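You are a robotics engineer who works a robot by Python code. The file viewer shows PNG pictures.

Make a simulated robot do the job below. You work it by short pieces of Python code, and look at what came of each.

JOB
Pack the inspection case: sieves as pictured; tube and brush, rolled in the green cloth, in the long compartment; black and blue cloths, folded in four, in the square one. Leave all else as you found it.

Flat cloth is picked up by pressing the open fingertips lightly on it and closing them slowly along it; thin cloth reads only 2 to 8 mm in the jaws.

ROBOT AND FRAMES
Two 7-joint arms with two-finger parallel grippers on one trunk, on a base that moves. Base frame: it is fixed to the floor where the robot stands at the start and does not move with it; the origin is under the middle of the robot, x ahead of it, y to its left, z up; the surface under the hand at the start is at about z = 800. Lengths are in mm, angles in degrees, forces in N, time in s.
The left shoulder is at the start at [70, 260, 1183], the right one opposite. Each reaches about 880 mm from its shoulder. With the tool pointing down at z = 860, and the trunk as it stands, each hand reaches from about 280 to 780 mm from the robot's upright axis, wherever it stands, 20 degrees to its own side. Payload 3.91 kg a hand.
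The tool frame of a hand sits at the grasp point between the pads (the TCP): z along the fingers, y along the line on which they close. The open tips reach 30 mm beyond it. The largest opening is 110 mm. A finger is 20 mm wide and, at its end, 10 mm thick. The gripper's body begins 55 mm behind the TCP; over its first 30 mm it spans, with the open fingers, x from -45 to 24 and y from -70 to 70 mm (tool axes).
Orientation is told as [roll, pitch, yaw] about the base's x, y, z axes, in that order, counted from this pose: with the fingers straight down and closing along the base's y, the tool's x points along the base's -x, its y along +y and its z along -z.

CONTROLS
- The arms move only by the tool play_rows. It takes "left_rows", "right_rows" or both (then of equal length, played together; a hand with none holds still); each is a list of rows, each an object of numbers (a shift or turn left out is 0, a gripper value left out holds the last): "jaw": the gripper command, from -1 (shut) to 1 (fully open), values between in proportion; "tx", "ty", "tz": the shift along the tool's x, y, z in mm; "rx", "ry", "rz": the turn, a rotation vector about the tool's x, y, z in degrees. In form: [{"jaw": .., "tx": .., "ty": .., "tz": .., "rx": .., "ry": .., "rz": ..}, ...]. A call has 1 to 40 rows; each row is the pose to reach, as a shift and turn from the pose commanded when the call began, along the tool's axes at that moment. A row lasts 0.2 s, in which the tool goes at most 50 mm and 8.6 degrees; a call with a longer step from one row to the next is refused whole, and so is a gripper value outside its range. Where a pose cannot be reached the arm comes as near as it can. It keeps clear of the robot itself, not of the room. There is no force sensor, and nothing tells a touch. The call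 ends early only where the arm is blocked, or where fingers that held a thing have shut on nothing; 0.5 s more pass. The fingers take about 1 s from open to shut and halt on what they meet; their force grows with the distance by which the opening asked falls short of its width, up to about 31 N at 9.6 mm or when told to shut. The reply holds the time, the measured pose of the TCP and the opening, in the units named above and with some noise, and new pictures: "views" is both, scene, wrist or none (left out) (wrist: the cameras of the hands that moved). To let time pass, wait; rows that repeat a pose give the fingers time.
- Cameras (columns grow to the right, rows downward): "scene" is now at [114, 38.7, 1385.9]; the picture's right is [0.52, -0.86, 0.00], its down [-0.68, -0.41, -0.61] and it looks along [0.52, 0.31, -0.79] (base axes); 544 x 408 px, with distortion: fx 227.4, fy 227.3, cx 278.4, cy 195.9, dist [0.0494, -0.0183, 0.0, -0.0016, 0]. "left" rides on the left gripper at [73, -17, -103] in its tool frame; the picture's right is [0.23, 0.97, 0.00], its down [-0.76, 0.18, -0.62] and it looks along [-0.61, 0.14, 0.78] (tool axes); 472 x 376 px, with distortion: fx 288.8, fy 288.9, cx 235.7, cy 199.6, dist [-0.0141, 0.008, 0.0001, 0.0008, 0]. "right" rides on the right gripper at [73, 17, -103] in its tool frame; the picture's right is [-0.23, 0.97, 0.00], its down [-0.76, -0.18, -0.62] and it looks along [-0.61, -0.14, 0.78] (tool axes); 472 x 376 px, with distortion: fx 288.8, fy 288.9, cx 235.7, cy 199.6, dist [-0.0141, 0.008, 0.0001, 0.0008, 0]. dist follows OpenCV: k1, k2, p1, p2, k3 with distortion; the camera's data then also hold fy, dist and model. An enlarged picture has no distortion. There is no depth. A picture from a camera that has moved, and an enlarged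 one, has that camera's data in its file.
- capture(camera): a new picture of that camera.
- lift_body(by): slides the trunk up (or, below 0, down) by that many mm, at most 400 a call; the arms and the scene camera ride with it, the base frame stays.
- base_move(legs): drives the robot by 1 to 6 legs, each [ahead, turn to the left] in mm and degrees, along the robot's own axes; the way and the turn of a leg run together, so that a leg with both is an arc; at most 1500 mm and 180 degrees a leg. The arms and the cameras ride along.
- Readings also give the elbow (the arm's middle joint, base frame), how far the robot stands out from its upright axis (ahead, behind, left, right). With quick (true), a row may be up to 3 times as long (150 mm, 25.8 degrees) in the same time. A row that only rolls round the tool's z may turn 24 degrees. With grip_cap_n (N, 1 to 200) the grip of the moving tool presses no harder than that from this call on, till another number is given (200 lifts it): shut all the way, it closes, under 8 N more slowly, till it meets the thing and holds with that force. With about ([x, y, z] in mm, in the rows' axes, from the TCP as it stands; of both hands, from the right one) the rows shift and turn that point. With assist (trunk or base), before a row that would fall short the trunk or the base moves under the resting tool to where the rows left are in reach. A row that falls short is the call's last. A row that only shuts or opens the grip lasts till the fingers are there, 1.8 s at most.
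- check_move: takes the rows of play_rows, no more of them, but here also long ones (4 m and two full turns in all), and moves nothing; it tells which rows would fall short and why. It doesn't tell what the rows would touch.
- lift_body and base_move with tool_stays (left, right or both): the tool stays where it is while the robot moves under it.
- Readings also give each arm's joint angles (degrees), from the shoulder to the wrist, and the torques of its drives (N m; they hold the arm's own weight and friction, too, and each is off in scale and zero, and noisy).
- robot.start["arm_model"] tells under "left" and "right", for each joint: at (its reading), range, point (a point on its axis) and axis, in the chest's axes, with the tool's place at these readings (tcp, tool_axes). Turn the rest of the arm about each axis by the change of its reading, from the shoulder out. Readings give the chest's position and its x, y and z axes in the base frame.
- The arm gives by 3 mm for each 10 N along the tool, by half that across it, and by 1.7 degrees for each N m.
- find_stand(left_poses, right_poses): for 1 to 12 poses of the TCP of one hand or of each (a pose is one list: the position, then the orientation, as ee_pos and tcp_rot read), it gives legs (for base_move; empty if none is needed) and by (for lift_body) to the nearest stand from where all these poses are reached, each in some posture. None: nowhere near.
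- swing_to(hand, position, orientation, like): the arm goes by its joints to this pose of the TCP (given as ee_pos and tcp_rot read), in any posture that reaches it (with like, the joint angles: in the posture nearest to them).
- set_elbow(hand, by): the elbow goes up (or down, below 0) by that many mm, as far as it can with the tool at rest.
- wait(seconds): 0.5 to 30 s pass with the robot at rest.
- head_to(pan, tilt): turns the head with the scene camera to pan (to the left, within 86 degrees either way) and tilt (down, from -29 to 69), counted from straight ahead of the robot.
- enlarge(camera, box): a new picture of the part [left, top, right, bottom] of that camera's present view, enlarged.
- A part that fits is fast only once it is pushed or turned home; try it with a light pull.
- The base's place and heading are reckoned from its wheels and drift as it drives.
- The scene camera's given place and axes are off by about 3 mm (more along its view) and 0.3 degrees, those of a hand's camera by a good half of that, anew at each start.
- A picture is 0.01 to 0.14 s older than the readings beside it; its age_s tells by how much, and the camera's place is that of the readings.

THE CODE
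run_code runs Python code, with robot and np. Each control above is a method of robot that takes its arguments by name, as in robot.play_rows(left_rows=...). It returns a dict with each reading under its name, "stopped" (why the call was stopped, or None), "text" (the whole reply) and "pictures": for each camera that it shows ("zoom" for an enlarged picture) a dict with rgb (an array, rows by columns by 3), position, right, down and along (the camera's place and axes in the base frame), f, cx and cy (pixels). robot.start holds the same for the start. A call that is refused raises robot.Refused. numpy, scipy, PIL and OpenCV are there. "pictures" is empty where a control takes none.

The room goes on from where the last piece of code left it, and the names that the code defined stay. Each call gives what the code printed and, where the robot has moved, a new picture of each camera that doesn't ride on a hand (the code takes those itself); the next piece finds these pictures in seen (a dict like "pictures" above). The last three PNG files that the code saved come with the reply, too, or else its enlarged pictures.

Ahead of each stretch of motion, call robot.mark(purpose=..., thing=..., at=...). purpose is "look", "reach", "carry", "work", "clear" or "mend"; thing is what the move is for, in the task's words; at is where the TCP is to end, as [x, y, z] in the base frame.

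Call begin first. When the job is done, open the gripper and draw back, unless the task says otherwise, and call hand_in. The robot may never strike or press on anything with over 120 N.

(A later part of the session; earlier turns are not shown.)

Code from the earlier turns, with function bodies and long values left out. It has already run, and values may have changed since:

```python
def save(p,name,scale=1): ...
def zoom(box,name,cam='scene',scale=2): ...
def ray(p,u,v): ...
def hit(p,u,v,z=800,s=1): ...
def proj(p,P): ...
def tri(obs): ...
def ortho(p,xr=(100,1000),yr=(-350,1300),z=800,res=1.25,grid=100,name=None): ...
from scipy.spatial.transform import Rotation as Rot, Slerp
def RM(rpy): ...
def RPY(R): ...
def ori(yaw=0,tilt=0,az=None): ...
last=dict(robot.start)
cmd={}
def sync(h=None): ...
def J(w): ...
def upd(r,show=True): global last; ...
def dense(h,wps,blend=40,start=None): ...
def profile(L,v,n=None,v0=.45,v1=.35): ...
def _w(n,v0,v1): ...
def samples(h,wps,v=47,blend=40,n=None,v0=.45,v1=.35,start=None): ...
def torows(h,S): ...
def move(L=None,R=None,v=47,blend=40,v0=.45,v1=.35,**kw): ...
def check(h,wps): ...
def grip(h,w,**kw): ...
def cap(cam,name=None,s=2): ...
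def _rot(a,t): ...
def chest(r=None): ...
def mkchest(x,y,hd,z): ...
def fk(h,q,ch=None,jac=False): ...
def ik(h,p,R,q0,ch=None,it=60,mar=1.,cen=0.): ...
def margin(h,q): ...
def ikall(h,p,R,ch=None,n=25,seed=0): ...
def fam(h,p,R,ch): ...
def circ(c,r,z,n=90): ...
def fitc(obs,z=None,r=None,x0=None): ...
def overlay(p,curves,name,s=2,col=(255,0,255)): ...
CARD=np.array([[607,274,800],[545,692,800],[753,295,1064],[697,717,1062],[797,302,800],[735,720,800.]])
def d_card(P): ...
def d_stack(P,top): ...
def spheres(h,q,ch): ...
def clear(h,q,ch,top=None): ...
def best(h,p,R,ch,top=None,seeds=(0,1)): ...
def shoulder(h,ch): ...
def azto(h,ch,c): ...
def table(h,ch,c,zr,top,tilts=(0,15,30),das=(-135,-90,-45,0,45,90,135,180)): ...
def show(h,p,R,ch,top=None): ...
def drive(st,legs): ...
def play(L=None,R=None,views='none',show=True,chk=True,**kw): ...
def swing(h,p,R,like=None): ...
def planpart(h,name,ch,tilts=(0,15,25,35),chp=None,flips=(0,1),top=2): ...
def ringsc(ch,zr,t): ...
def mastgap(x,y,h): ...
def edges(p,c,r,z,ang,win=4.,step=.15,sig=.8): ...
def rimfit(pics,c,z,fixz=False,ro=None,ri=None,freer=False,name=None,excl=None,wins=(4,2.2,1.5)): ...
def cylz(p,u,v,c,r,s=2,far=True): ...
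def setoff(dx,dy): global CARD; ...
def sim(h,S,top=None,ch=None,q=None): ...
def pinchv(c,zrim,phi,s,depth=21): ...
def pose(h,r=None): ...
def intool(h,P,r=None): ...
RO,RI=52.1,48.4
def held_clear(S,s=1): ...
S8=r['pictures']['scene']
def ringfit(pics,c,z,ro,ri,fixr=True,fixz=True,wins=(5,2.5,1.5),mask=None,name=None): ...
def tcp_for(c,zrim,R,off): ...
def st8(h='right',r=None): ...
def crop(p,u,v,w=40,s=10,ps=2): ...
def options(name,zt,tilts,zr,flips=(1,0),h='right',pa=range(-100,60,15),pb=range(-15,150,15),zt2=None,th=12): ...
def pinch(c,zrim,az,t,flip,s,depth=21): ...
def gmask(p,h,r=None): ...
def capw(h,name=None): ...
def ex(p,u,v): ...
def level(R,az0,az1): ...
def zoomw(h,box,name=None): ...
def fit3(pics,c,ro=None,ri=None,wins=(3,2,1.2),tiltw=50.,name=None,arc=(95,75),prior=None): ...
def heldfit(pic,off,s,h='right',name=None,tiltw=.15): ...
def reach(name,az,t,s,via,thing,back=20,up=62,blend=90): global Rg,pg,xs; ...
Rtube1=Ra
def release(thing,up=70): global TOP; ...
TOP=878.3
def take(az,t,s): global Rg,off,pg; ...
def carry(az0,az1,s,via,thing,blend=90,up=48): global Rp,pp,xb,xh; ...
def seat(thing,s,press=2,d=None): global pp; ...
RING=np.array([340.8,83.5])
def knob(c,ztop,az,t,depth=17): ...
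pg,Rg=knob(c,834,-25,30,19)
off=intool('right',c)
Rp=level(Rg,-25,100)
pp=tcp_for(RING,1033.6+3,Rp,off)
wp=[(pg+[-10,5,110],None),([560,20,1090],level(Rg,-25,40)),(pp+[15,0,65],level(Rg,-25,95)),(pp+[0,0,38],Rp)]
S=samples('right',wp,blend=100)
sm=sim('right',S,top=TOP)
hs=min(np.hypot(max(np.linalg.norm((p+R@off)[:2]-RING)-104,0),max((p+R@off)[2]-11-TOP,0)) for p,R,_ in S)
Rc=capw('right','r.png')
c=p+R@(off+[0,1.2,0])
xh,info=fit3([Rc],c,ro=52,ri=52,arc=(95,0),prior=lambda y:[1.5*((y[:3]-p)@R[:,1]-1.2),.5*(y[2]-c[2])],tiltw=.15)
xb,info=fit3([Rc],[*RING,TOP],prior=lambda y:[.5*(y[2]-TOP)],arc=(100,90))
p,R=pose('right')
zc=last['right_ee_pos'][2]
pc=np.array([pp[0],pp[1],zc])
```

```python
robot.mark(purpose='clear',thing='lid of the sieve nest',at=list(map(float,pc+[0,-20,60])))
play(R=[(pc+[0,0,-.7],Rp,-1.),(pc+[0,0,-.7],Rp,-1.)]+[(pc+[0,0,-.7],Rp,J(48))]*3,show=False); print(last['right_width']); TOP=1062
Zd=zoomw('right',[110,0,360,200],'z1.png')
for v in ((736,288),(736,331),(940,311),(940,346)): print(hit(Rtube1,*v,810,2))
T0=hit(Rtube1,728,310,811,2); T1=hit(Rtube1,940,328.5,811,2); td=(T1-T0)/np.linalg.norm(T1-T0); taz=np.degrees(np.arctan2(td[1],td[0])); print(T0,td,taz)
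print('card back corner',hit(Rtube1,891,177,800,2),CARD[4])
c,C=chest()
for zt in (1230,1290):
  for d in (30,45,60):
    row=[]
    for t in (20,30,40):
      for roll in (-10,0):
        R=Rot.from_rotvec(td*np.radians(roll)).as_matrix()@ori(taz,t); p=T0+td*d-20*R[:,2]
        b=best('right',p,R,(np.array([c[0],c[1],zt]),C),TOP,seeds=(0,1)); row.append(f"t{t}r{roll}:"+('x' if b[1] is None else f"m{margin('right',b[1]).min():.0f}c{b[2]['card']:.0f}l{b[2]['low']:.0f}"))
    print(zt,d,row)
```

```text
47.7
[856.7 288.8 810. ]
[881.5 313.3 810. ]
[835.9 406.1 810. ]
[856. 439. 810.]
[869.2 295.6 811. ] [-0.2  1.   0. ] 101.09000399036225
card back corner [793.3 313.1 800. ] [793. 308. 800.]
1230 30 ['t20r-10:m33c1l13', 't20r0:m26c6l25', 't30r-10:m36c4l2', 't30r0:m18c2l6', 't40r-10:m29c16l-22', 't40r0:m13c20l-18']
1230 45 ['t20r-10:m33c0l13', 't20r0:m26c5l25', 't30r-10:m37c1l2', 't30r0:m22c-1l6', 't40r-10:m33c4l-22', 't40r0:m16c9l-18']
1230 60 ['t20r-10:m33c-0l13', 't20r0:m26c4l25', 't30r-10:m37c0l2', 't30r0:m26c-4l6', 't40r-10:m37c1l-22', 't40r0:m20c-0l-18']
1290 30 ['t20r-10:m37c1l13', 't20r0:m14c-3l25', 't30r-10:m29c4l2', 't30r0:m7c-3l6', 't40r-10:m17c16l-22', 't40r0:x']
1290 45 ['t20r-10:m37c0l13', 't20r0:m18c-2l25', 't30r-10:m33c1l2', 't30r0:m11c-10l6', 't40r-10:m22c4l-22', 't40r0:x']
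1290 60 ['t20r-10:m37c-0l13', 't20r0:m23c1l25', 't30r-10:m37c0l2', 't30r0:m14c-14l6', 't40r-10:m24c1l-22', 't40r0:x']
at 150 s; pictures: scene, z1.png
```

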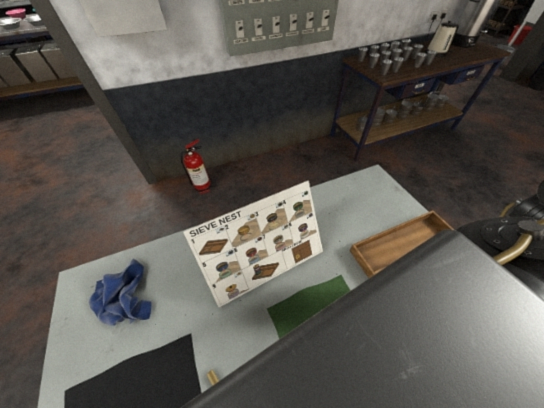

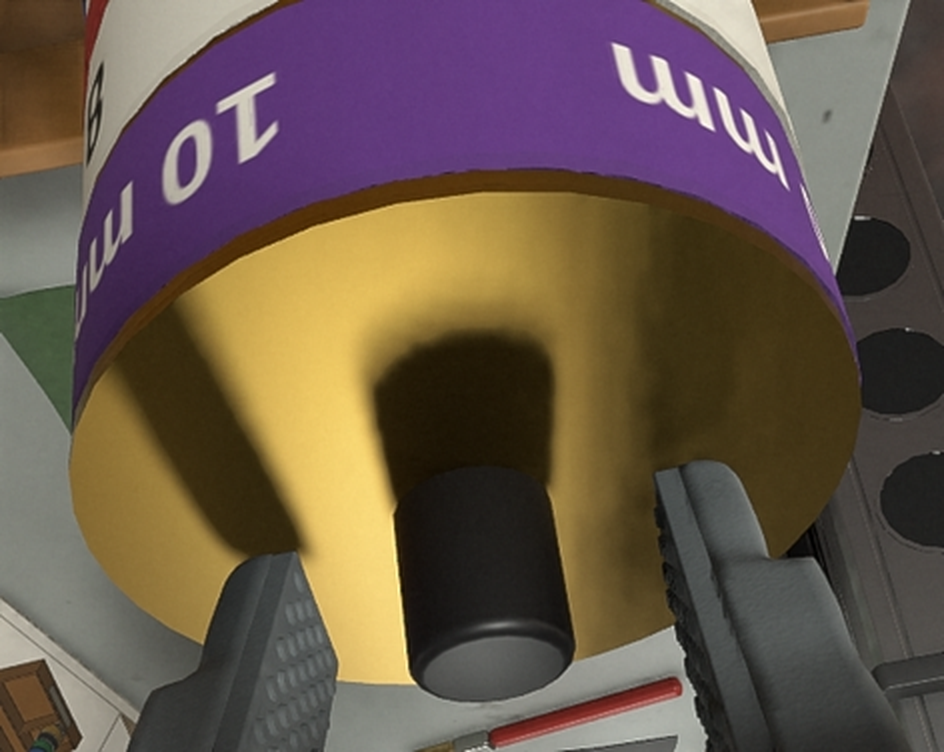

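```python
def detail(h,q,ch):
    P,r,na=spheres(h,q,ch); d=d_card(P)-r
    return dict(up=round(d[:8].min()),fore=round(d[8:14].min()),wr=round(d[14:na].min()),body=round(d[na:-1].min()),cam=round(d[-1]),low=round((P[:,2]-r).min()-800),el=np.round(fk(h,q,ch)[2][3]).tolist())
for zt in (1200,1260):
  ch=(np.array([c[0],c[1],zt]),C)
  for d,t,roll,dy in ((20,30,0,0),(20,40,0,0),(20,40,-8,0),(30,45,-5,0),(20,35,0,-15),(30,35,0,-15)):
    R=Rot.from_rotvec(td*np.radians(roll)).as_matrix()@ori(taz+dy,t); p=T0+td*d-20*R[:,2]
    b=best('right',p,R,ch,TOP,seeds=(0,1)); print(zt,d,t,roll,dy,None if b[1] is None else (np.round(b[1]),detail('right',b[1],ch)))
```

```text
1200 20 30 0 0 (array([  83.,   29., -129.,   30.,  -49.,   61.,   19.]), {'up': 82, 'fore': 10, 'wr': 64, 'body': 23, 'cam': 127, 'low': 56, 'el': [637.0, 251.0, 1139.0]})
1200 20 40 0 0 (array([  79.,   31., -134.,   26.,  -27.,   75.,   34.]), {'up': 82, 'fore': 27, 'wr': 72, 'body': 33, 'cam': 135, 'low': 32, 'el': [629.0, 240.0, 1116.0]})
1200 20 40 -8 0 (array([  79.,   35., -117.,   32.,  -45.,   61.,   13.]), {'up': 103, 'fore': 42, 'wr': 77, 'body': 26, 'cam': 133, 'low': 29, 'el': [622.0, 215.0, 1124.0]})
1200 30 45 -5 0 (array([  78.,   33., -124.,   28.,  -32.,   72.,   25.]), {'up': 91, 'fore': 37, 'wr': 74, 'body': 26, 'cam': 127, 'low': 18, 'el': [623.0, 226.0, 1112.0]})
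1200 20 35 0 -15 (array([  80.,   40., -107.,   43.,  -52.,   44.,   28.]), {'up': 129, 'fore': 53, 'wr': 66, 'body': 17, 'cam': 112, 'low': 44, 'el': [613.0, 188.0, 1136.0]})
1200 30 35 0 -15 (array([  80.,   41., -106.,   46.,  -52.,   41.,   30.]), {'up': 132, 'fore': 50, 'wr': 58, 'body': 15, 'cam': 102, 'low': 44, 'el': [611.0, 185.0, 1136.0]})
1260 20 30 0 0 (array([  75.,   26., -137.,   22.,  -27.,   67.,   34.]), {'up': 89, 'fore': 3, 'wr': 51, 'body': 23, 'cam': 127, 'low': 56, 'el': [629.0, 266.0, 1148.0]})
1260 20 40 0 0 None
1260 20 40 -8 0 (array([  71.,   31., -126.,   23.,  -21.,   68.,   30.]), {'up': 103, 'fore': 35, 'wr': 66, 'body': 26, 'cam': 132, 'low': 29, 'el': [615.0, 236.0, 1133.0]})
1260 30 45 -5 0 None
1260 20 35 0 -15 (array([  73.,   34., -112.,   30.,  -43.,   51.,   29.]), {'up': 115, 'fore': 36, 'wr': 63, 'body': 17, 'cam': 112, 'low': 44, 'el': [617.0, 224.0, 1152.0]})
1260 30 35 0 -15 (array([  73.,   34., -109.,   33.,  -45.,   48.,   28.]), {'up': 117, 'fore': 34, 'wr': 58, 'body': 15, 'cam': 102, 'low': 44, 'el': [617.0, 222.0, 1153.0]})
at 150 s; pictures: none, as the robot has not moved
```

```python
setoff(-4,9)
Rt=Rot.from_rotvec(td*np.radians(-6)).as_matrix()@ori(taz-4,37); pt=T0+td*20-20*Rt[:,2]
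p0=cmd['right'][0]
wp=[(p0+[0,-15,60],None),([520,90,1135],None),([740,130,1105],ori(85,33),44)]
sm=sim('right',samples('right',wp,blend=80),top=TOP); print(sm)
c,C=chest(); ch=(c-[0,0,200],C); q=np.array(sm['q'],float); print(clear('right',q,ch,TOP))
st0=(np.array([740,130,905.]),ori(85,33))
wp2=[(pt+[-5,-55,50],Rt),(pt,Rt)]
sm2=sim('right',samples('right',wp2,start=st0),top=TOP,ch=ch,q=q); print(pt,sm2,detail('right',np.array(sm2['q'],float),ch))
```

```text
{'card': 203, 'stack': 88, 'stackH': 64, 'low': 266, 'chest': 357, 'margin': 2, 'err': np.float64(0.1), 'q': [68, 68, -70, 59, -82, 26, 6]}
{'card': np.float64(158.34206237678407), 'stack': np.float64(67.29995167115217), 'stackH': np.float64(270.4268775717855), 'low': np.float64(78.54100950761699), 'chest': np.float64(398.687809746991)}
[865.2 303.  826.8] {'card': 22, 'stack': 71, 'stackH': 284, 'low': -14, 'chest': 345, 'margin': 2, 'err': np.float64(0.2), 'q': [75, 30, -112, 19, -58, 60, 4]} {'up': 82, 'fore': 27, 'wr': 75, 'body': 23, 'cam': 130, 'low': 34, 'el': [628.0, 249.0, 1119.0]}
at 150 s; pictures: none, as the robot has not moved
```

```python
wp=[(p0+[0,-15,60],None),([520,100,1130],None),([815,195,1075],ori(90,36),44)]
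sm=sim('right',samples('right',wp,blend=80),top=TOP); print(sm); q=np.array(sm['q'],float)
print([ {k:round(v) for k,v in clear('right',q,(c-[0,0,dz],C),TOP).items()} for dz in (0,100,200)])
robot.mark(purpose='reach',thing='tube',at=list(map(float,pt)))
move(R=wp,blend=80)
q=np.array(last['right_joint angles']); cl=clear('right',q,(c-[0,0,200],C),TOP); print(cl,detail('right',q,(c-[0,0,200],C)))
Ra=capw('right','r.png')
```

```text
{'card': 135, 'stack': 88, 'stackH': 64, 'low': 240, 'chest': 357, 'margin': 2, 'err': np.float64(0.2), 'q': [80, 43, -105, 25, -77, 52, -7]}
[{'card': 134, 'stack': 294, 'stackH': 363, 'low': 242, 'chest': 374}, {'card': 106, 'stack': 208, 'stackH': 355, 'low': 142, 'chest': 374}, {'card': 106, 'stack': 134, 'stackH': 355, 'low': 42, 'chest': 374}]
t 153.6 stopped None
  left [407.5, 1026.5, 1141.3] [-0.3, -0.2, -49.8] w 109.9 elb [296.0, 1223.0, 1470.0] q [111.2, 65.4, -122.5, 143.8, -75.1, -5.0, 105.1]
  right [815.2, 194.7, 1074.1] [0.5, -35.9, 89.6] w 44.8 elb [592.0, 147.0, 1370.0] q [81.7, 47.3, -109.4, 36.0, -67.5, 52.6, 4.6]
  chest [160.9, 595.6, 1420.1] base [158.8, 597.5, 10.5]
{'card': np.float64(107.6024413571035), 'stack': np.float64(125.79669991312045), 'stackH': np.float64(352.6476158522099), 'low': np.float64(37.7693851657657), 'chest': np.float64(377.9092407351612)} {'up': 184, 'fore': 141, 'wr': 145, 'body': 108, 'cam': 214, 'low': 88, 'el': [592.0, 147.0, 1168.0]}
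at 154 s; pictures: scene, r.png
```

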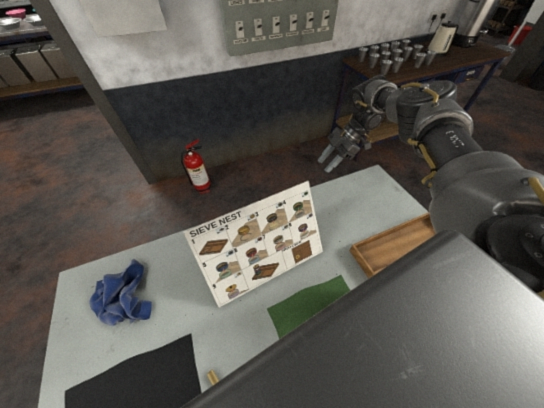

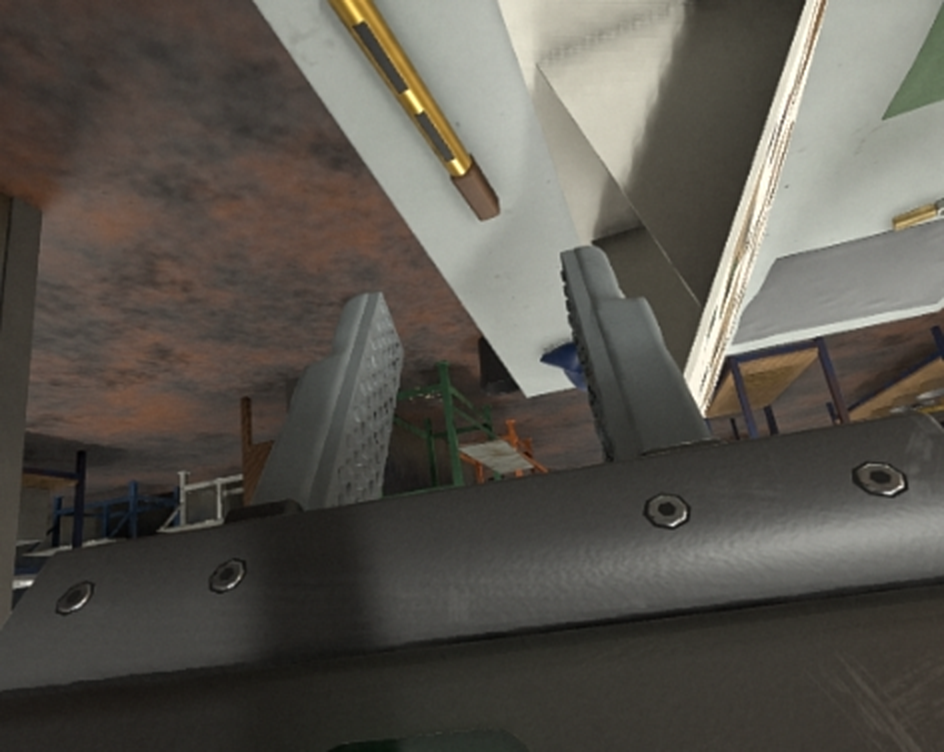

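```python
print('far end',hit(Ra,490,214,811,2),'grip start',hit(Ra,462,170,811,2),'near',hit(Ra,348,2,811,2),'card top',tri([(Ra,706,416,2)]+[(S8,447,561,2.5)]))
Rtube2=Ra
upd(robot.lift_body(by=-200)); sync()
Ra=capw('right','r.png')
```

```text
far end [823.3 535.3 811. ] grip start [835.5 466.9 811. ] near [867.2 308.  811. ] card top (array([ 675.7,  709.1, 1024. ]), [40.2, 40.2])
t 156.5 stopped None
  left [407.5, 1026.7, 941.2] [-0.3, -0.2, -49.8] w 109.9 elb [296.0, 1223.0, 1270.0] q [111.4, 65.4, -122.7, 143.8, -75.0, -5.0, 105.1]
  right [815.6, 194.9, 874.8] [0.6, -35.9, 89.5] w 44.8 elb [591.0, 145.0, 1171.0] q [82.0, 47.6, -109.7, 36.8, -66.9, 52.6, 5.4]
  chest [161.0, 595.7, 1219.8] base [158.8, 597.5, 10.5]
at 156 s; pictures: scene, r.png
```

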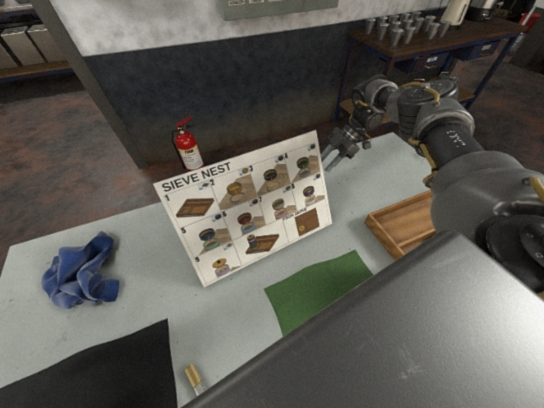

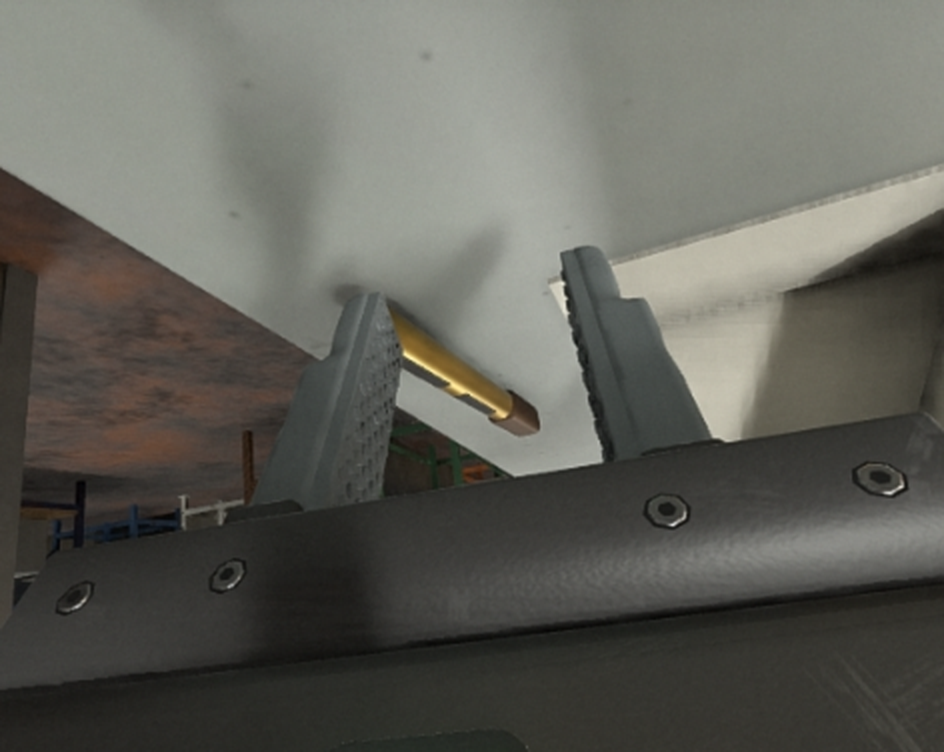

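```python
for roll,daz,t,d in ((-3,-4,37,24),(-5,-6,37,24),(-5,-6,40,24)):
    Rt=Rot.from_rotvec(td*np.radians(roll)).as_matrix()@ori(taz+daz,t); tip=T0+td*d; tip[2]=801.5+10*np.sin(np.radians(t))+32*np.sin(np.radians(-roll)); pt=tip-30*Rt[:,2]
    wp=[(pt+[-3,-40,28],Rt),(pt,Rt)]; sm=sim('right',samples('right',wp),top=TOP); print(pt,sm,detail('right',np.array(sm['q'],float),chest()),check('right',wp))
```

```text
[865.6 301.  833.1] {'card': 25, 'stack': 133, 'stackH': 365, 'low': -6, 'chest': 347, 'margin': 19, 'err': np.float64(0.2), 'q': [77, 30, -119, 22, -51, 64, 13]} {'up': 85, 'fore': 24, 'wr': 74, 'body': 26, 'cam': 131, 'low': 43, 'el': [630.0, 248.0, 1128.0]} every row is in reach
[864.1 300.8 834. ] {'card': 22, 'stack': 130, 'stackH': 364, 'low': -6, 'chest': 353, 'margin': 19, 'err': np.float64(0.1), 'q': [77, 34, -108, 28, -56, 53, 9]} {'up': 103, 'fore': 41, 'wr': 77, 'body': 23, 'cam': 129, 'low': 48, 'el': [624.0, 225.0, 1136.0]} every row is in reach
[864.3 299.6 833.4] {'card': 26, 'stack': 131, 'stackH': 364, 'low': -14, 'chest': 350, 'margin': 19, 'err': np.float64(0.2), 'q': [76, 33, -112, 24, -53, 61, 10]} {'up': 97, 'fore': 42, 'wr': 82, 'body': 29, 'cam': 134, 'low': 39, 'el': [624.0, 230.0, 1128.0]} every row is in reach
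at 156 s; pictures: scene
```

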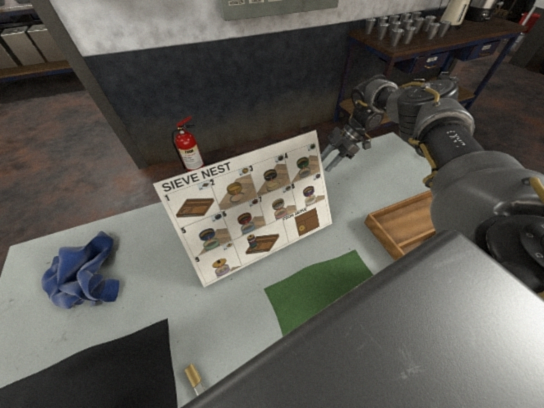

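```python
move(R=[(pt+[-3,-40,28],Rt,42),(pt,Rt)],v=30); print(detail('right',last['right_joint angles'],chest()))
Rb=capw('right','r0.png')
grip('right',0,show=False); st8()
Rb=capw('right','r.png')
```

```text
t 158.1 stopped None
  left [407.7, 1026.7, 941.0] [-0.3, -0.2, -49.8] w 109.9 elb [296.0, 1223.0, 1270.0] q [111.4, 65.4, -122.7, 143.8, -74.9, -5.0, 105.1]
  right [864.3, 299.5, 833.2] [-6.8, -40.5, 99.5] w 41.8 elb [623.0, 227.0, 1128.0] q [75.8, 33.6, -111.3, 25.5, -52.5, 60.0, 10.8]
  chest [161.1, 595.7, 1219.7] base [158.8, 597.5, 10.5]
{'up': 99, 'fore': 43, 'wr': 80, 'body': 26, 'cam': 131, 'low': 36, 'el': [623.0, 227.0, 1127.0]}
  cmd [864.3 299.6 833.4] meas-cmd [ 0.3 -0.1 -0. ] rot err [ 0.2 -0.2  0. ] w 19.2 tq [25.34, 1.7, 1.95, -4.65, 0.2, 0.49, -0.13]
at 159 s; pictures: scene, r0.png, r.png
```

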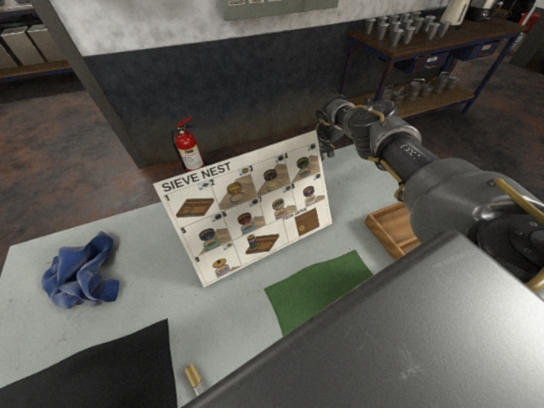

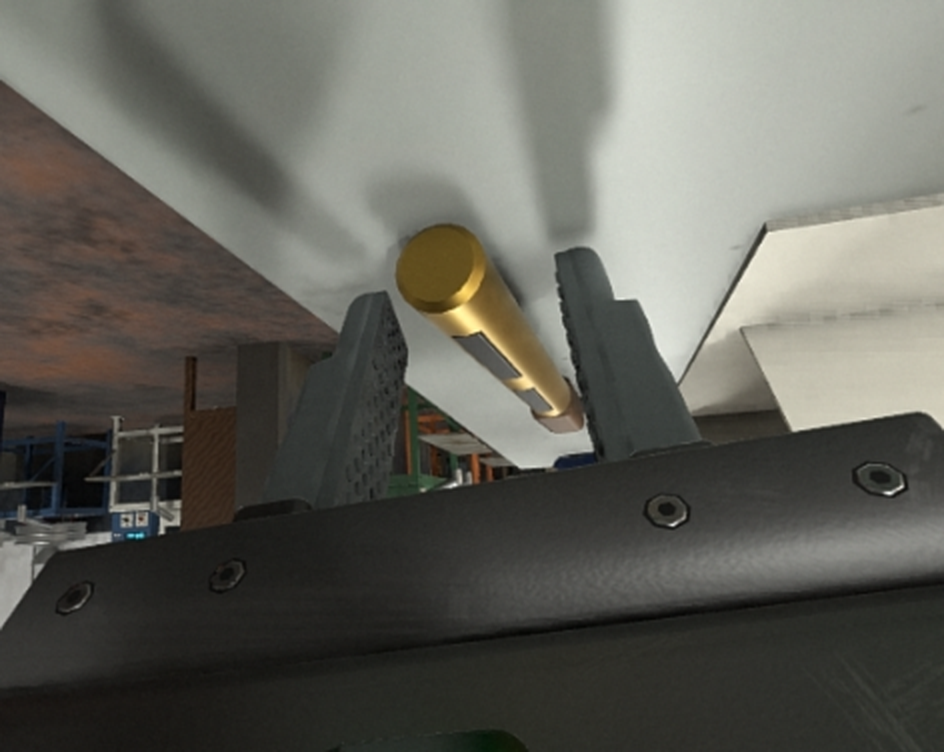

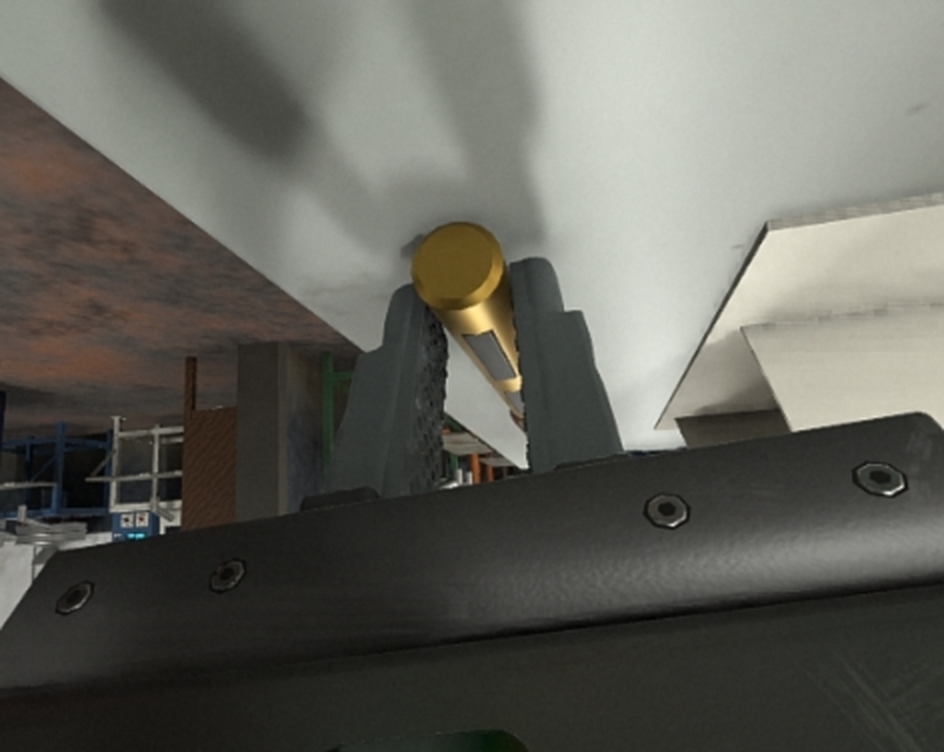

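```python
for e,dh in (([775,75,836],-23),([805,105,836],-15),([820,115,836],-12)):
    wp=[(pt+[0,-8,3],None),(e,level(Rt,0,dh))]; S=samples('right',wp); sm=sim('right',S,top=TOP)
    hd=np.radians(95+dh); u=np.array([np.cos(hd),np.sin(hd),0]); cen=np.array(e)+u*115; cen[2]=831
    print(e,sm,detail('right',np.array(sm['q'],float),chest())['el'],'centre',cen)
    for t in (0,15):
        Rv=ori(95+dh,t); print('    regrip',t,sim('right',samples('right',[(np.array(e)+[0,0,50],None),(cen+[0,0,50],Rv),(cen,Rv)],start=(np.array(e,float),level(Rt,0,dh))),top=TOP,q=np.array(sm['q'],float)))
```

```text
[775, 75, 836] {'card': 39, 'stack': 61, 'stackH': 290, 'low': -11, 'chest': 355, 'margin': 20, 'err': np.float64(0.1), 'q': [65, 61, -85, 33, -63, 48, 3]} [522.0, 75.0, 1133.0] centre [810.5 184.4 831. ]
    regrip 0 {'card': 58, 'stack': 63, 'stackH': 290, 'low': 9, 'chest': 366, 'margin': 2, 'err': np.float64(0.2), 'q': [76, 48, -89, 55, -77, -2, 35]}
    regrip 15 {'card': 74, 'stack': 63, 'stackH': 290, 'low': 10, 'chest': 373, 'margin': 5, 'err': np.float64(0.1), 'q': [68, 53, -74, 54, -74, 4, 26]}
[805, 105, 836] {'card': 41, 'stack': 94, 'stackH': 325, 'low': -11, 'chest': 355, 'margin': 21, 'err': np.float64(0.1), 'q': [72, 51, -111, 23, -52, 67, 8]} [566.0, 124.0, 1129.0] centre [825.  218.3 831. ]
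    regrip 0 {'card': 33, 'stack': 97, 'stackH': 325, 'low': 9, 'chest': 360, 'margin': 2, 'err': np.float64(0.2), 'q': [77, 43, -90, 52, -77, -2, 29]}
    regrip 15 {'card': 50, 'stack': 95, 'stackH': 325, 'low': 10, 'chest': 367, 'margin': 5, 'err': np.float64(0.2), 'q': [72, 48, -80, 50, -74, 7, 20]}
[820, 115, 836] {'card': 40, 'stack': 103, 'stackH': 343, 'low': -11, 'chest': 354, 'margin': 16, 'err': np.float64(0.2), 'q': [72, 46, -120, 18, -41, 75, 16]} [581.0, 150.0, 1118.0] centre [834.  229.1 831. ]
    regrip 0 {'card': 26, 'stack': 109, 'stackH': 343, 'low': 9, 'chest': 357, 'margin': 2, 'err': np.float64(0.2), 'q': [77, 41, -90, 49, -77, -2, 25]}
    regrip 15 {'card': 43, 'stack': 109, 'stackH': 343, 'low': 10, 'chest': 364, 'margin': 2, 'err': np.float64(0.1), 'q': [71, 44, -76, 43, -77, 5, 14]}
at 159 s; pictures: none, as the robot has not moved
```

```python
e=np.array([805,105,836.]); Re_=level(Rt,0,-15)
robot.mark(purpose='carry',thing='tube',at=[805,105,834])
move(R=[(pt+[0,-8,3],None),(e,Re_),(e-[0,0,2.5],Re_)],v=40,show=False); st8()
Rb=capw('right','r0.png')
grip('right',46,show=False)
u=np.array([np.cos(np.radians(80)),np.sin(np.radians(80)),0]); cen=e+u*112; cen[2]=831; Rv=ori(80,17)
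robot.mark(purpose='reach',thing='tube',at=list(map(float,cen)))
move(R=[(e+u*15+[0,0,32],None),(cen-u*20+[0,0,45],Rv)],v=40)
Rb=capw('right','r.png')
```

```text
cmd [805.  105.  833.5] meas-cmd [-0.5 -0.2 -0.1] rot err [ 0.  -0.4 -0. ] w 19.2 tq [18.85, 4.34, 1.3, -4.84, -0.03, 0.36, -0.08]
t 163.6 stopped None
  left [407.9, 1027.0, 940.7] [-0.3, -0.2, -49.8] w 109.9 elb [296.0, 1223.0, 1270.0] q [111.4, 65.4, -122.7, 143.8, -74.9, -5.0, 105.1]
  right [821.2, 195.6, 875.0] [-0.5, -17.2, 80.2] w 46.2 elb [571.0, 117.0, 1171.0] q [78.5, 53.0, -87.0, 54.9, -74.0, 13.7, 22.5]
  chest [161.3, 596.1, 1219.6] base [158.8, 597.5, 10.5]
at 164 s; pictures: scene, r0.png, r.png
```

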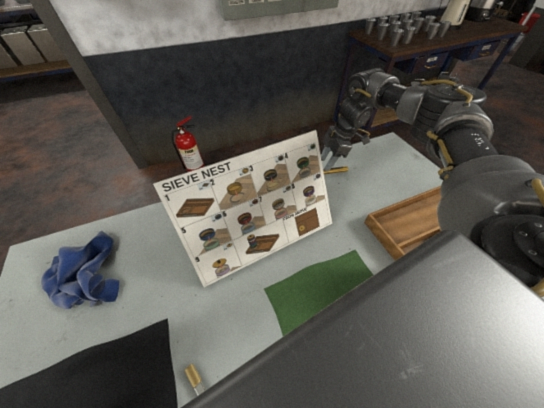

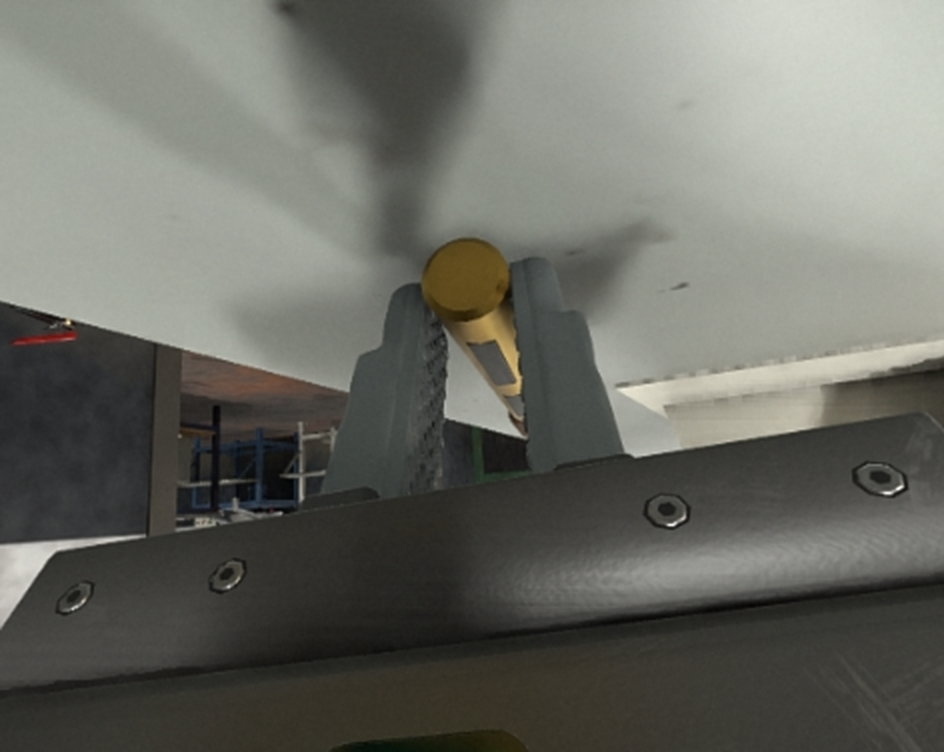

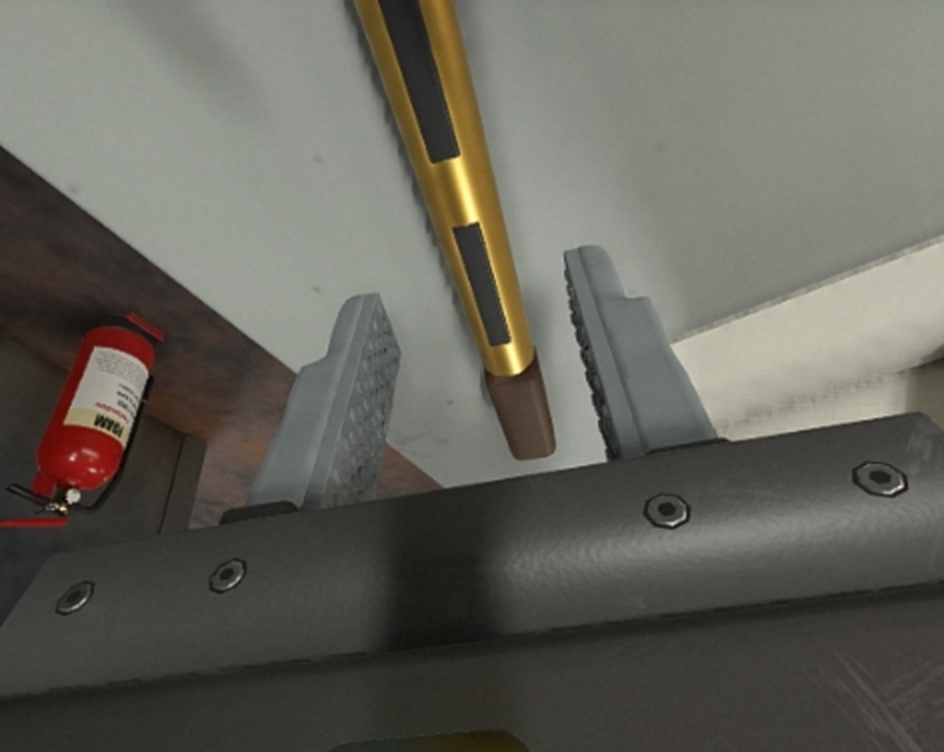

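```python
A=hit(Rb,405,0,811,2);B=hit(Rb,508,360,811,2); E=hit(Rb,534,459,822,2); u=(B-A)/np.linalg.norm(B-A); hd=np.degrees(np.arctan2(u[1],u[0])); cen=A+u*((E-A)@u-120); print(A,B,E,hd,cen)
print('handle width',np.linalg.norm(hit(Rb,485,378,815,2)-hit(Rb,538,366,815,2)))
def rep(h,p,R,ch):
    b=best(h,np.array(p,float),R,ch,1062,seeds=(0,))
    return 'x' if b[1] is None else f"m{margin(h,b[1]).min():.0f}/s{min(b[2]['stack'],b[2]['stackH']):.0f}/c{b[2]['card']:.0f}/b{b[2]['chest']:.0f}"
for bx in (-110,-60):
  for zt in (1300,1370):
    ch=mkchest(bx,395,2.5,zt); print(bx,zt)
    print('  R',[rep('right',[x,305,z],ori(92),ch) for x,z in ((215,830),(360,960),(505,835))],[rep('right',[x,305,830],ori(182),ch) for x in (215,505)],'tube',rep('right',[376,395,832],ori(92.5,17),ch),'long',rep('right',[520,-25,842],ori(93),ch),rep('right',[520,-25,842],ori(93,12,-20),ch),'sq',rep('right',[300,-120,842],ori(93),ch),rep('right',[440,-120,842],ori(93),ch))
    print('  L',[rep('left',[x,485,z],ori(-88),ch) for x,z in ((215,830),(360,960),(505,835))],'brush',rep('left',[288,712,830],ori(-68),ch),rep('left',[409,395,830],ori(2.5-90),ch),rep('left',[288,712,830],ori(22),ch),rep('left',[288,712,830],ori(-158),ch))
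```

```text
[812.  147.8 811. ] [833.4 275.2 811. ] [843.7 338.4 822. ] 80.44279931397537 [824.1 220.  811. ]
handle width 21.55331068792398
-110 1300
  R ['m19/s58/c319/b118', 'm21/s61/c250/b262', 'm20/s81/c63/b285'] ['m19/s58/c306/b133', 'm20/s77/c55/b283'] tube m29/s33/c165/b262 long m22/s63/c273/b339 m29/s57/c273/b343 sq m27/s99/c440/b357 m24/s111/c382/b364
  L ['m19/s297/c296/b125', 'm22/s302/c229/b270', 'm12/s308/c42/b271'] brush m22/s517/c195/b232 m13/s210/c134/b256 m2/s505/c210/b194 m22/s499/c208/b246
-110 1370
  R ['m20/s50/c319/b118', 'm21/s61/c250/b262', 'm15/s117/c63/b258'] ['m20/s50/c306/b133', 'm14/s116/c55/b256'] tube m32/s44/c165/b241 long m18/s44/c273/b309 m36/s54/c273/b325 sq m35/s99/c440/b357 m29/s108/c382/b346
  L ['m20/s303/c296/b125', 'm21/s302/c229/b270', 'x'] brush m26/s517/c195/b232 m9/s210/c134/b230 m15/s505/c210/b194 m26/s499/c208/b246
-60 1300
  R ['m17/s58/c319/b68', 'm22/s61/c250/b213', 'm21/s83/c63/b283'] ['m18/s59/c306/b83', 'm21/s79/c55/b282'] tube m28/s26/c165/b233 long m23/s75/c273/b346 m29/s57/c273/b345 sq m29/s99/c440/b331 m25/s111/c382/b368
  L ['m17/s287/c288/b75', 'm22/s302/c229/b220', 'm20/s315/c42/b276'] brush m21/s517/c195/b184 m16/s210/c134/b252 x m21/s499/c208/b201
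-60 1370
  R ['m18/s42/c319/b68', 'm21/s61/c250/b213', 'm23/s90/c63/b264'] ['m18/s42/c306/b83', 'm23/s87/c55/b262'] tube m32/s32/c165/b229 long m28/s75/c273/b329 m36/s57/c273/b331 sq m39/s99/c440/b331 m31/s111/c382/b355
  L ['m18/s294/c296/b75', 'm21/s302/c229/b220', 'm18/s315/c42/b255'] brush m27/s517/c195/b184 m15/s210/c134/b230 m11/s505/c210/b148 m27/s499/c208/b201
at 164 s; pictures: none, as the robot has not moved
```

```python
Rv=ori(hd,13); g=cen+u*10-1.2*Rv[:,1]; tip=g+u*2; tip[2]=804.5; pg=tip-30*Rv[:,2]
wp=[(pg+[0,-4,20],Rv),(pg,Rv)]; print(sim('right',samples('right',wp),top=TOP))
move(R=wp,v=30,show=False); grip('right',0,show=False); st8(); assert 17<last['right_width']<23
offT=intool('right',cen); RT=pose('right')[1]; print(offT,last['right_joint angles'])
robot.mark(purpose='carry',thing='tube',at=[376,405,834])
upd(robot.lift_body(by=150)); sync()
Rb=capw('right','r.png')
```

```text
{'card': 41, 'stack': 118, 'stackH': 368, 'low': 33, 'chest': 366, 'margin': 11, 'err': np.float64(0.0), 'q': [75, 48, -89, 53, -71, 10, 25]}
  cmd [826.2 225.  833.7] meas-cmd [-0.4 -0.3 -1. ] rot err [ 0.2 -0.3  0.1] w 19.2 tq [22.7, 2.95, 4.62, -2.42, 0.15, 0.18, -0.13]
[ 9.7  1.  20. ] [75.0, 48.1, -87.8, 53.7, -70.9, 9.3, 25.2]
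t 168.1 stopped None
  left [408.1, 1026.6, 1090.3] [-0.3, -0.1, -49.8] w 109.9 elb [296.0, 1223.0, 1419.0] q [111.3, 65.4, -122.5, 143.8, -75.0, -5.0, 105.1]
  right [826.2, 224.6, 981.9] [-0.3, -13.3, 80.6] w 19.2 elb [586.0, 143.0, 1300.0] q [75.4, 48.1, -89.0, 53.9, -70.4, 9.8, 25.6]
  chest [161.6, 595.5, 1369.0] base [158.8, 597.5, 10.5]
at 168 s; pictures: scene, r.png
```

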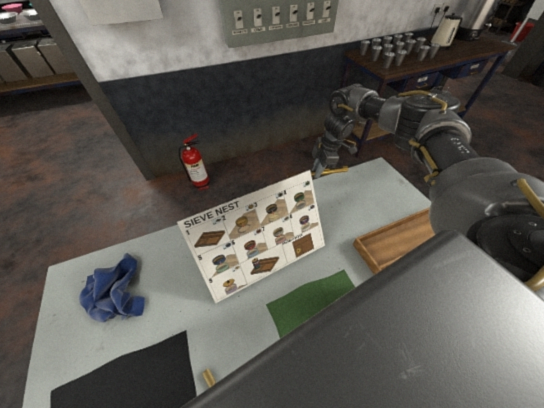

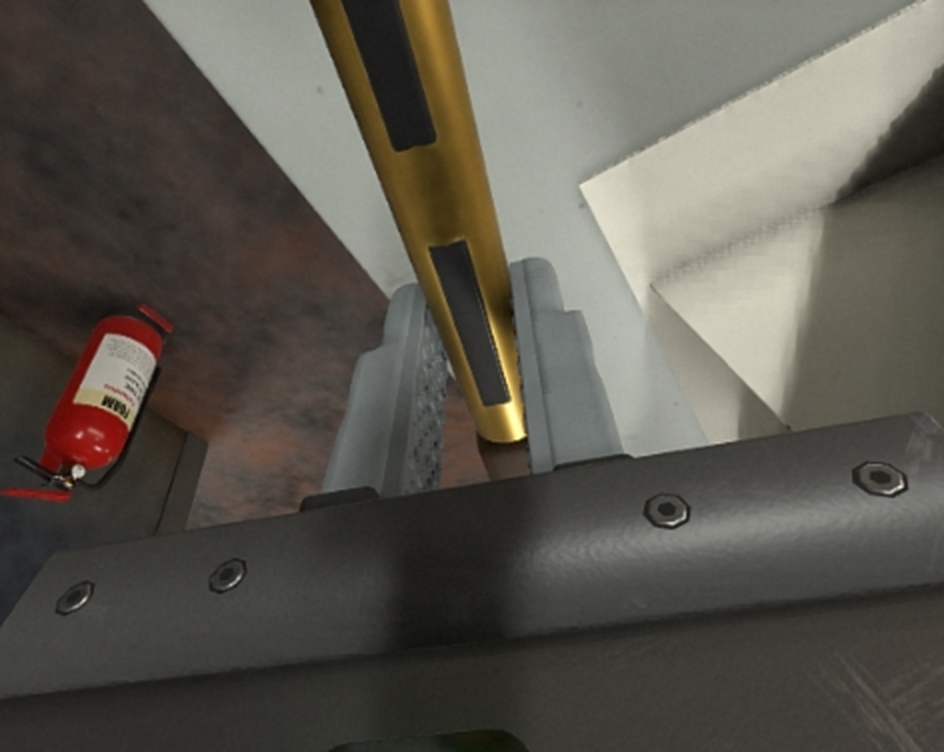

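```python
c,C=chest(); h0=last['robot x, y, heading'][2]
pr=c+C@np.array([375,-90,0]); pr[2]=985; Rr=level(Rv,hd,h0+90)
wr=[([815,135,990],level(Rv,hd,72)),([575,125,990],level(Rv,hd,72)),([535,380,985],level(Rv,hd,90)),(pr,Rr)]
S=samples('right',wr,blend=90); sm=sim('right',S,top=TOP)
def tubepts(p,R): a=R@RT.T@u; return p+R@offT+np.linspace(-120,120,9)[:,None]*a
print(sm,'tube-card',min(d_card(tubepts(p,R)).min() for p,R,_ in S)-11,'tube-stack',min(d_stack(tubepts(p,R),TOP).min() for p,R,_ in S)-11)
pl=c+C@np.array([371,301,0]); pl[2]=965; wl=[(pl,ori(h0-160.5),50)]; print(sim('left',samples('left',wl)))
legs=[(-70,38),(-245,0),(0,-46)]; tr=drive(last['robot x, y, heading'],legs); q=np.array(sm['q'],float)
print('mast',min(mastgap(*s) for s in tr),[ (k,round(min(clear('right',q,mkchest(*s,1369),TOP)[k] for s in tr[::4]))) for k in ('card','stack','stackH')])
rel=lambda s:(mkchest(*s,1369)[0]+mkchest(*s,1369)[1]@C.T@(pr-c),mkchest(*s,1369)[1]@C.T@Rr)
print('tube',min(d_card(tubepts(*rel(s))).min() for s in tr)-11,min(d_stack(tubepts(*rel(s)),TOP).min() for s in tr)-11,rel(tr[-1])[0])
```

```text
{'card': 60, 'stack': 139, 'stackH': 105, 'low': 182, 'chest': 143, 'margin': 3, 'err': np.float64(0.1), 'q': [68, 23, -89, 121, -81, -22, 93]} tube-card 47.46902748294583 tube-stack 129.88609026690108
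{'card': 226, 'low': 169, 'chest': 186, 'margin': 2, 'err': np.float64(1.9), 'q': [97, 39, -139, 126, -49, -19, 7]}
  -> 99 564 49
  -> -63 380 49
  -> -63 380 3
mast 35.76003599060249 [('card', 68), ('stack', 107), ('stackH', 49)]
tube 68.67037559603338 36.28261529572205 [315.4 306.5 985.2]
at 168 s; pictures: none, as the robot has not moved
```

```python
pr=c+C@np.array([370,-40,0]); pr[2]=955
wr=[([815,135,975],level(Rv,hd,72)),([575,125,960],level(Rv,hd,72)),([535,380,955],level(Rv,hd,90)),(pr,Rr)]
S=samples('right',wr,blend=90); sm=sim('right',S,top=TOP); tc=min(d_card(tubepts(p,R)).min() for p,R,_ in S)-11; print(sm,tc); assert tc>30
pl[2]=950; wl=[(pl,ori(h0-160.5),50)]
legs=[(-80,34),(-232,0),(0,-42)]; tr=drive(last['robot x, y, heading'],legs); q=np.array(sm['q'],float)
print('mast',min(mastgap(*s) for s in tr),[ (k,round(min(clear('right',q,mkchest(*s,1369),TOP)[k] for s in tr[::4]))) for k in ('card','stack','stackH')])
print('tube',min(d_card(tubepts(*rel(s))).min() for s in tr)-11,min(d_stack(tubepts(*rel(s)),TOP).min() for s in tr)-11,rel(tr[-1])[0])
move(L=wl,R=wr,blend=90)
q=np.array(last['right_joint angles']); print([ (k,round(min(clear('right',q,mkchest(*s,1369),TOP)[k] for s in tr[::4]))) for k in ('card','stack','stackH')])
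```

```text
{'card': 57, 'stack': 134, 'stackH': 103, 'low': 154, 'chest': 139, 'margin': 5, 'err': np.float64(0.1), 'q': [64, 15, -90, 113, -79, -27, 92]} 43.77694679849993
  -> 89 561 45
  -> -77 398 45
  -> -77 398 3
mast 54.69710924550718 [('card', 60), ('stack', 81), ('stackH', 124)]
tube 70.02819583864 107.1843183155774 [295.  374.6 955.2]
t 172.7 stopped None
  left [472.8, 958.5, 950.7] [0.1, 0.0, -149.9] w 50.3 elb [419.0, 1159.0, 1328.0] q [85.0, 44.8, -121.8, 123.3, -61.1, -21.6, 3.6]
  right [533.0, 622.9, 955.2] [0.1, -13.0, 100.2] w 19.2 elb [634.0, 349.0, 1242.0] q [70.8, 14.9, -99.3, 113.9, -70.6, -24.2, 93.9]
  chest [161.1, 596.0, 1369.7] base [158.8, 597.5, 10.5]
[('card', 59), ('stack', 117), ('stackH', 119)]
at 173 s; pictures: scene
```

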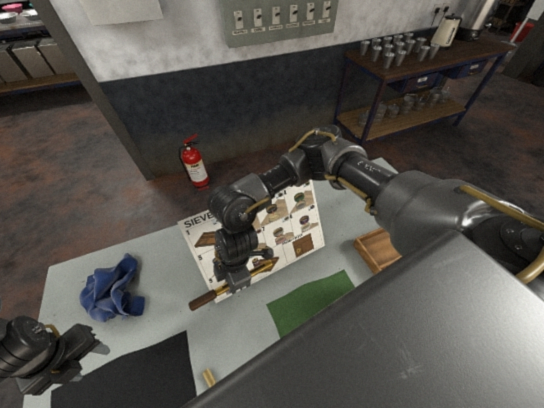

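```python
r=upd(robot.base_move(legs=[[-80,34],[-232,0],[0,-42]])); sync()
r=upd(robot.head_to(pan=0,tilt=60),False); S9=r['pictures']['scene']; save(S9,'s.png',2.5)
La=capw('left','l.png'); Ra=capw('right','r.png')
```

```text
t 178.2 stopped None
  left [293.2, 692.8, 950.4] [0.1, 0.0, -160.2] w 50.3 elb [276.0, 900.0, 1328.0] q [84.9, 44.8, -121.7, 123.3, -61.2, -21.7, 3.8]
  right [291.7, 351.7, 954.8] [0.1, -12.8, 89.8] w 19.2 elb [341.0, 64.0, 1242.0] q [70.7, 14.8, -99.3, 113.8, -70.7, -24.2, 94.0]
  chest [-78.9, 393.0, 1369.7] base [-77.8, 389.2, -0.0]
at 180 s; pictures: scene, s.png, l.png, r.png
```

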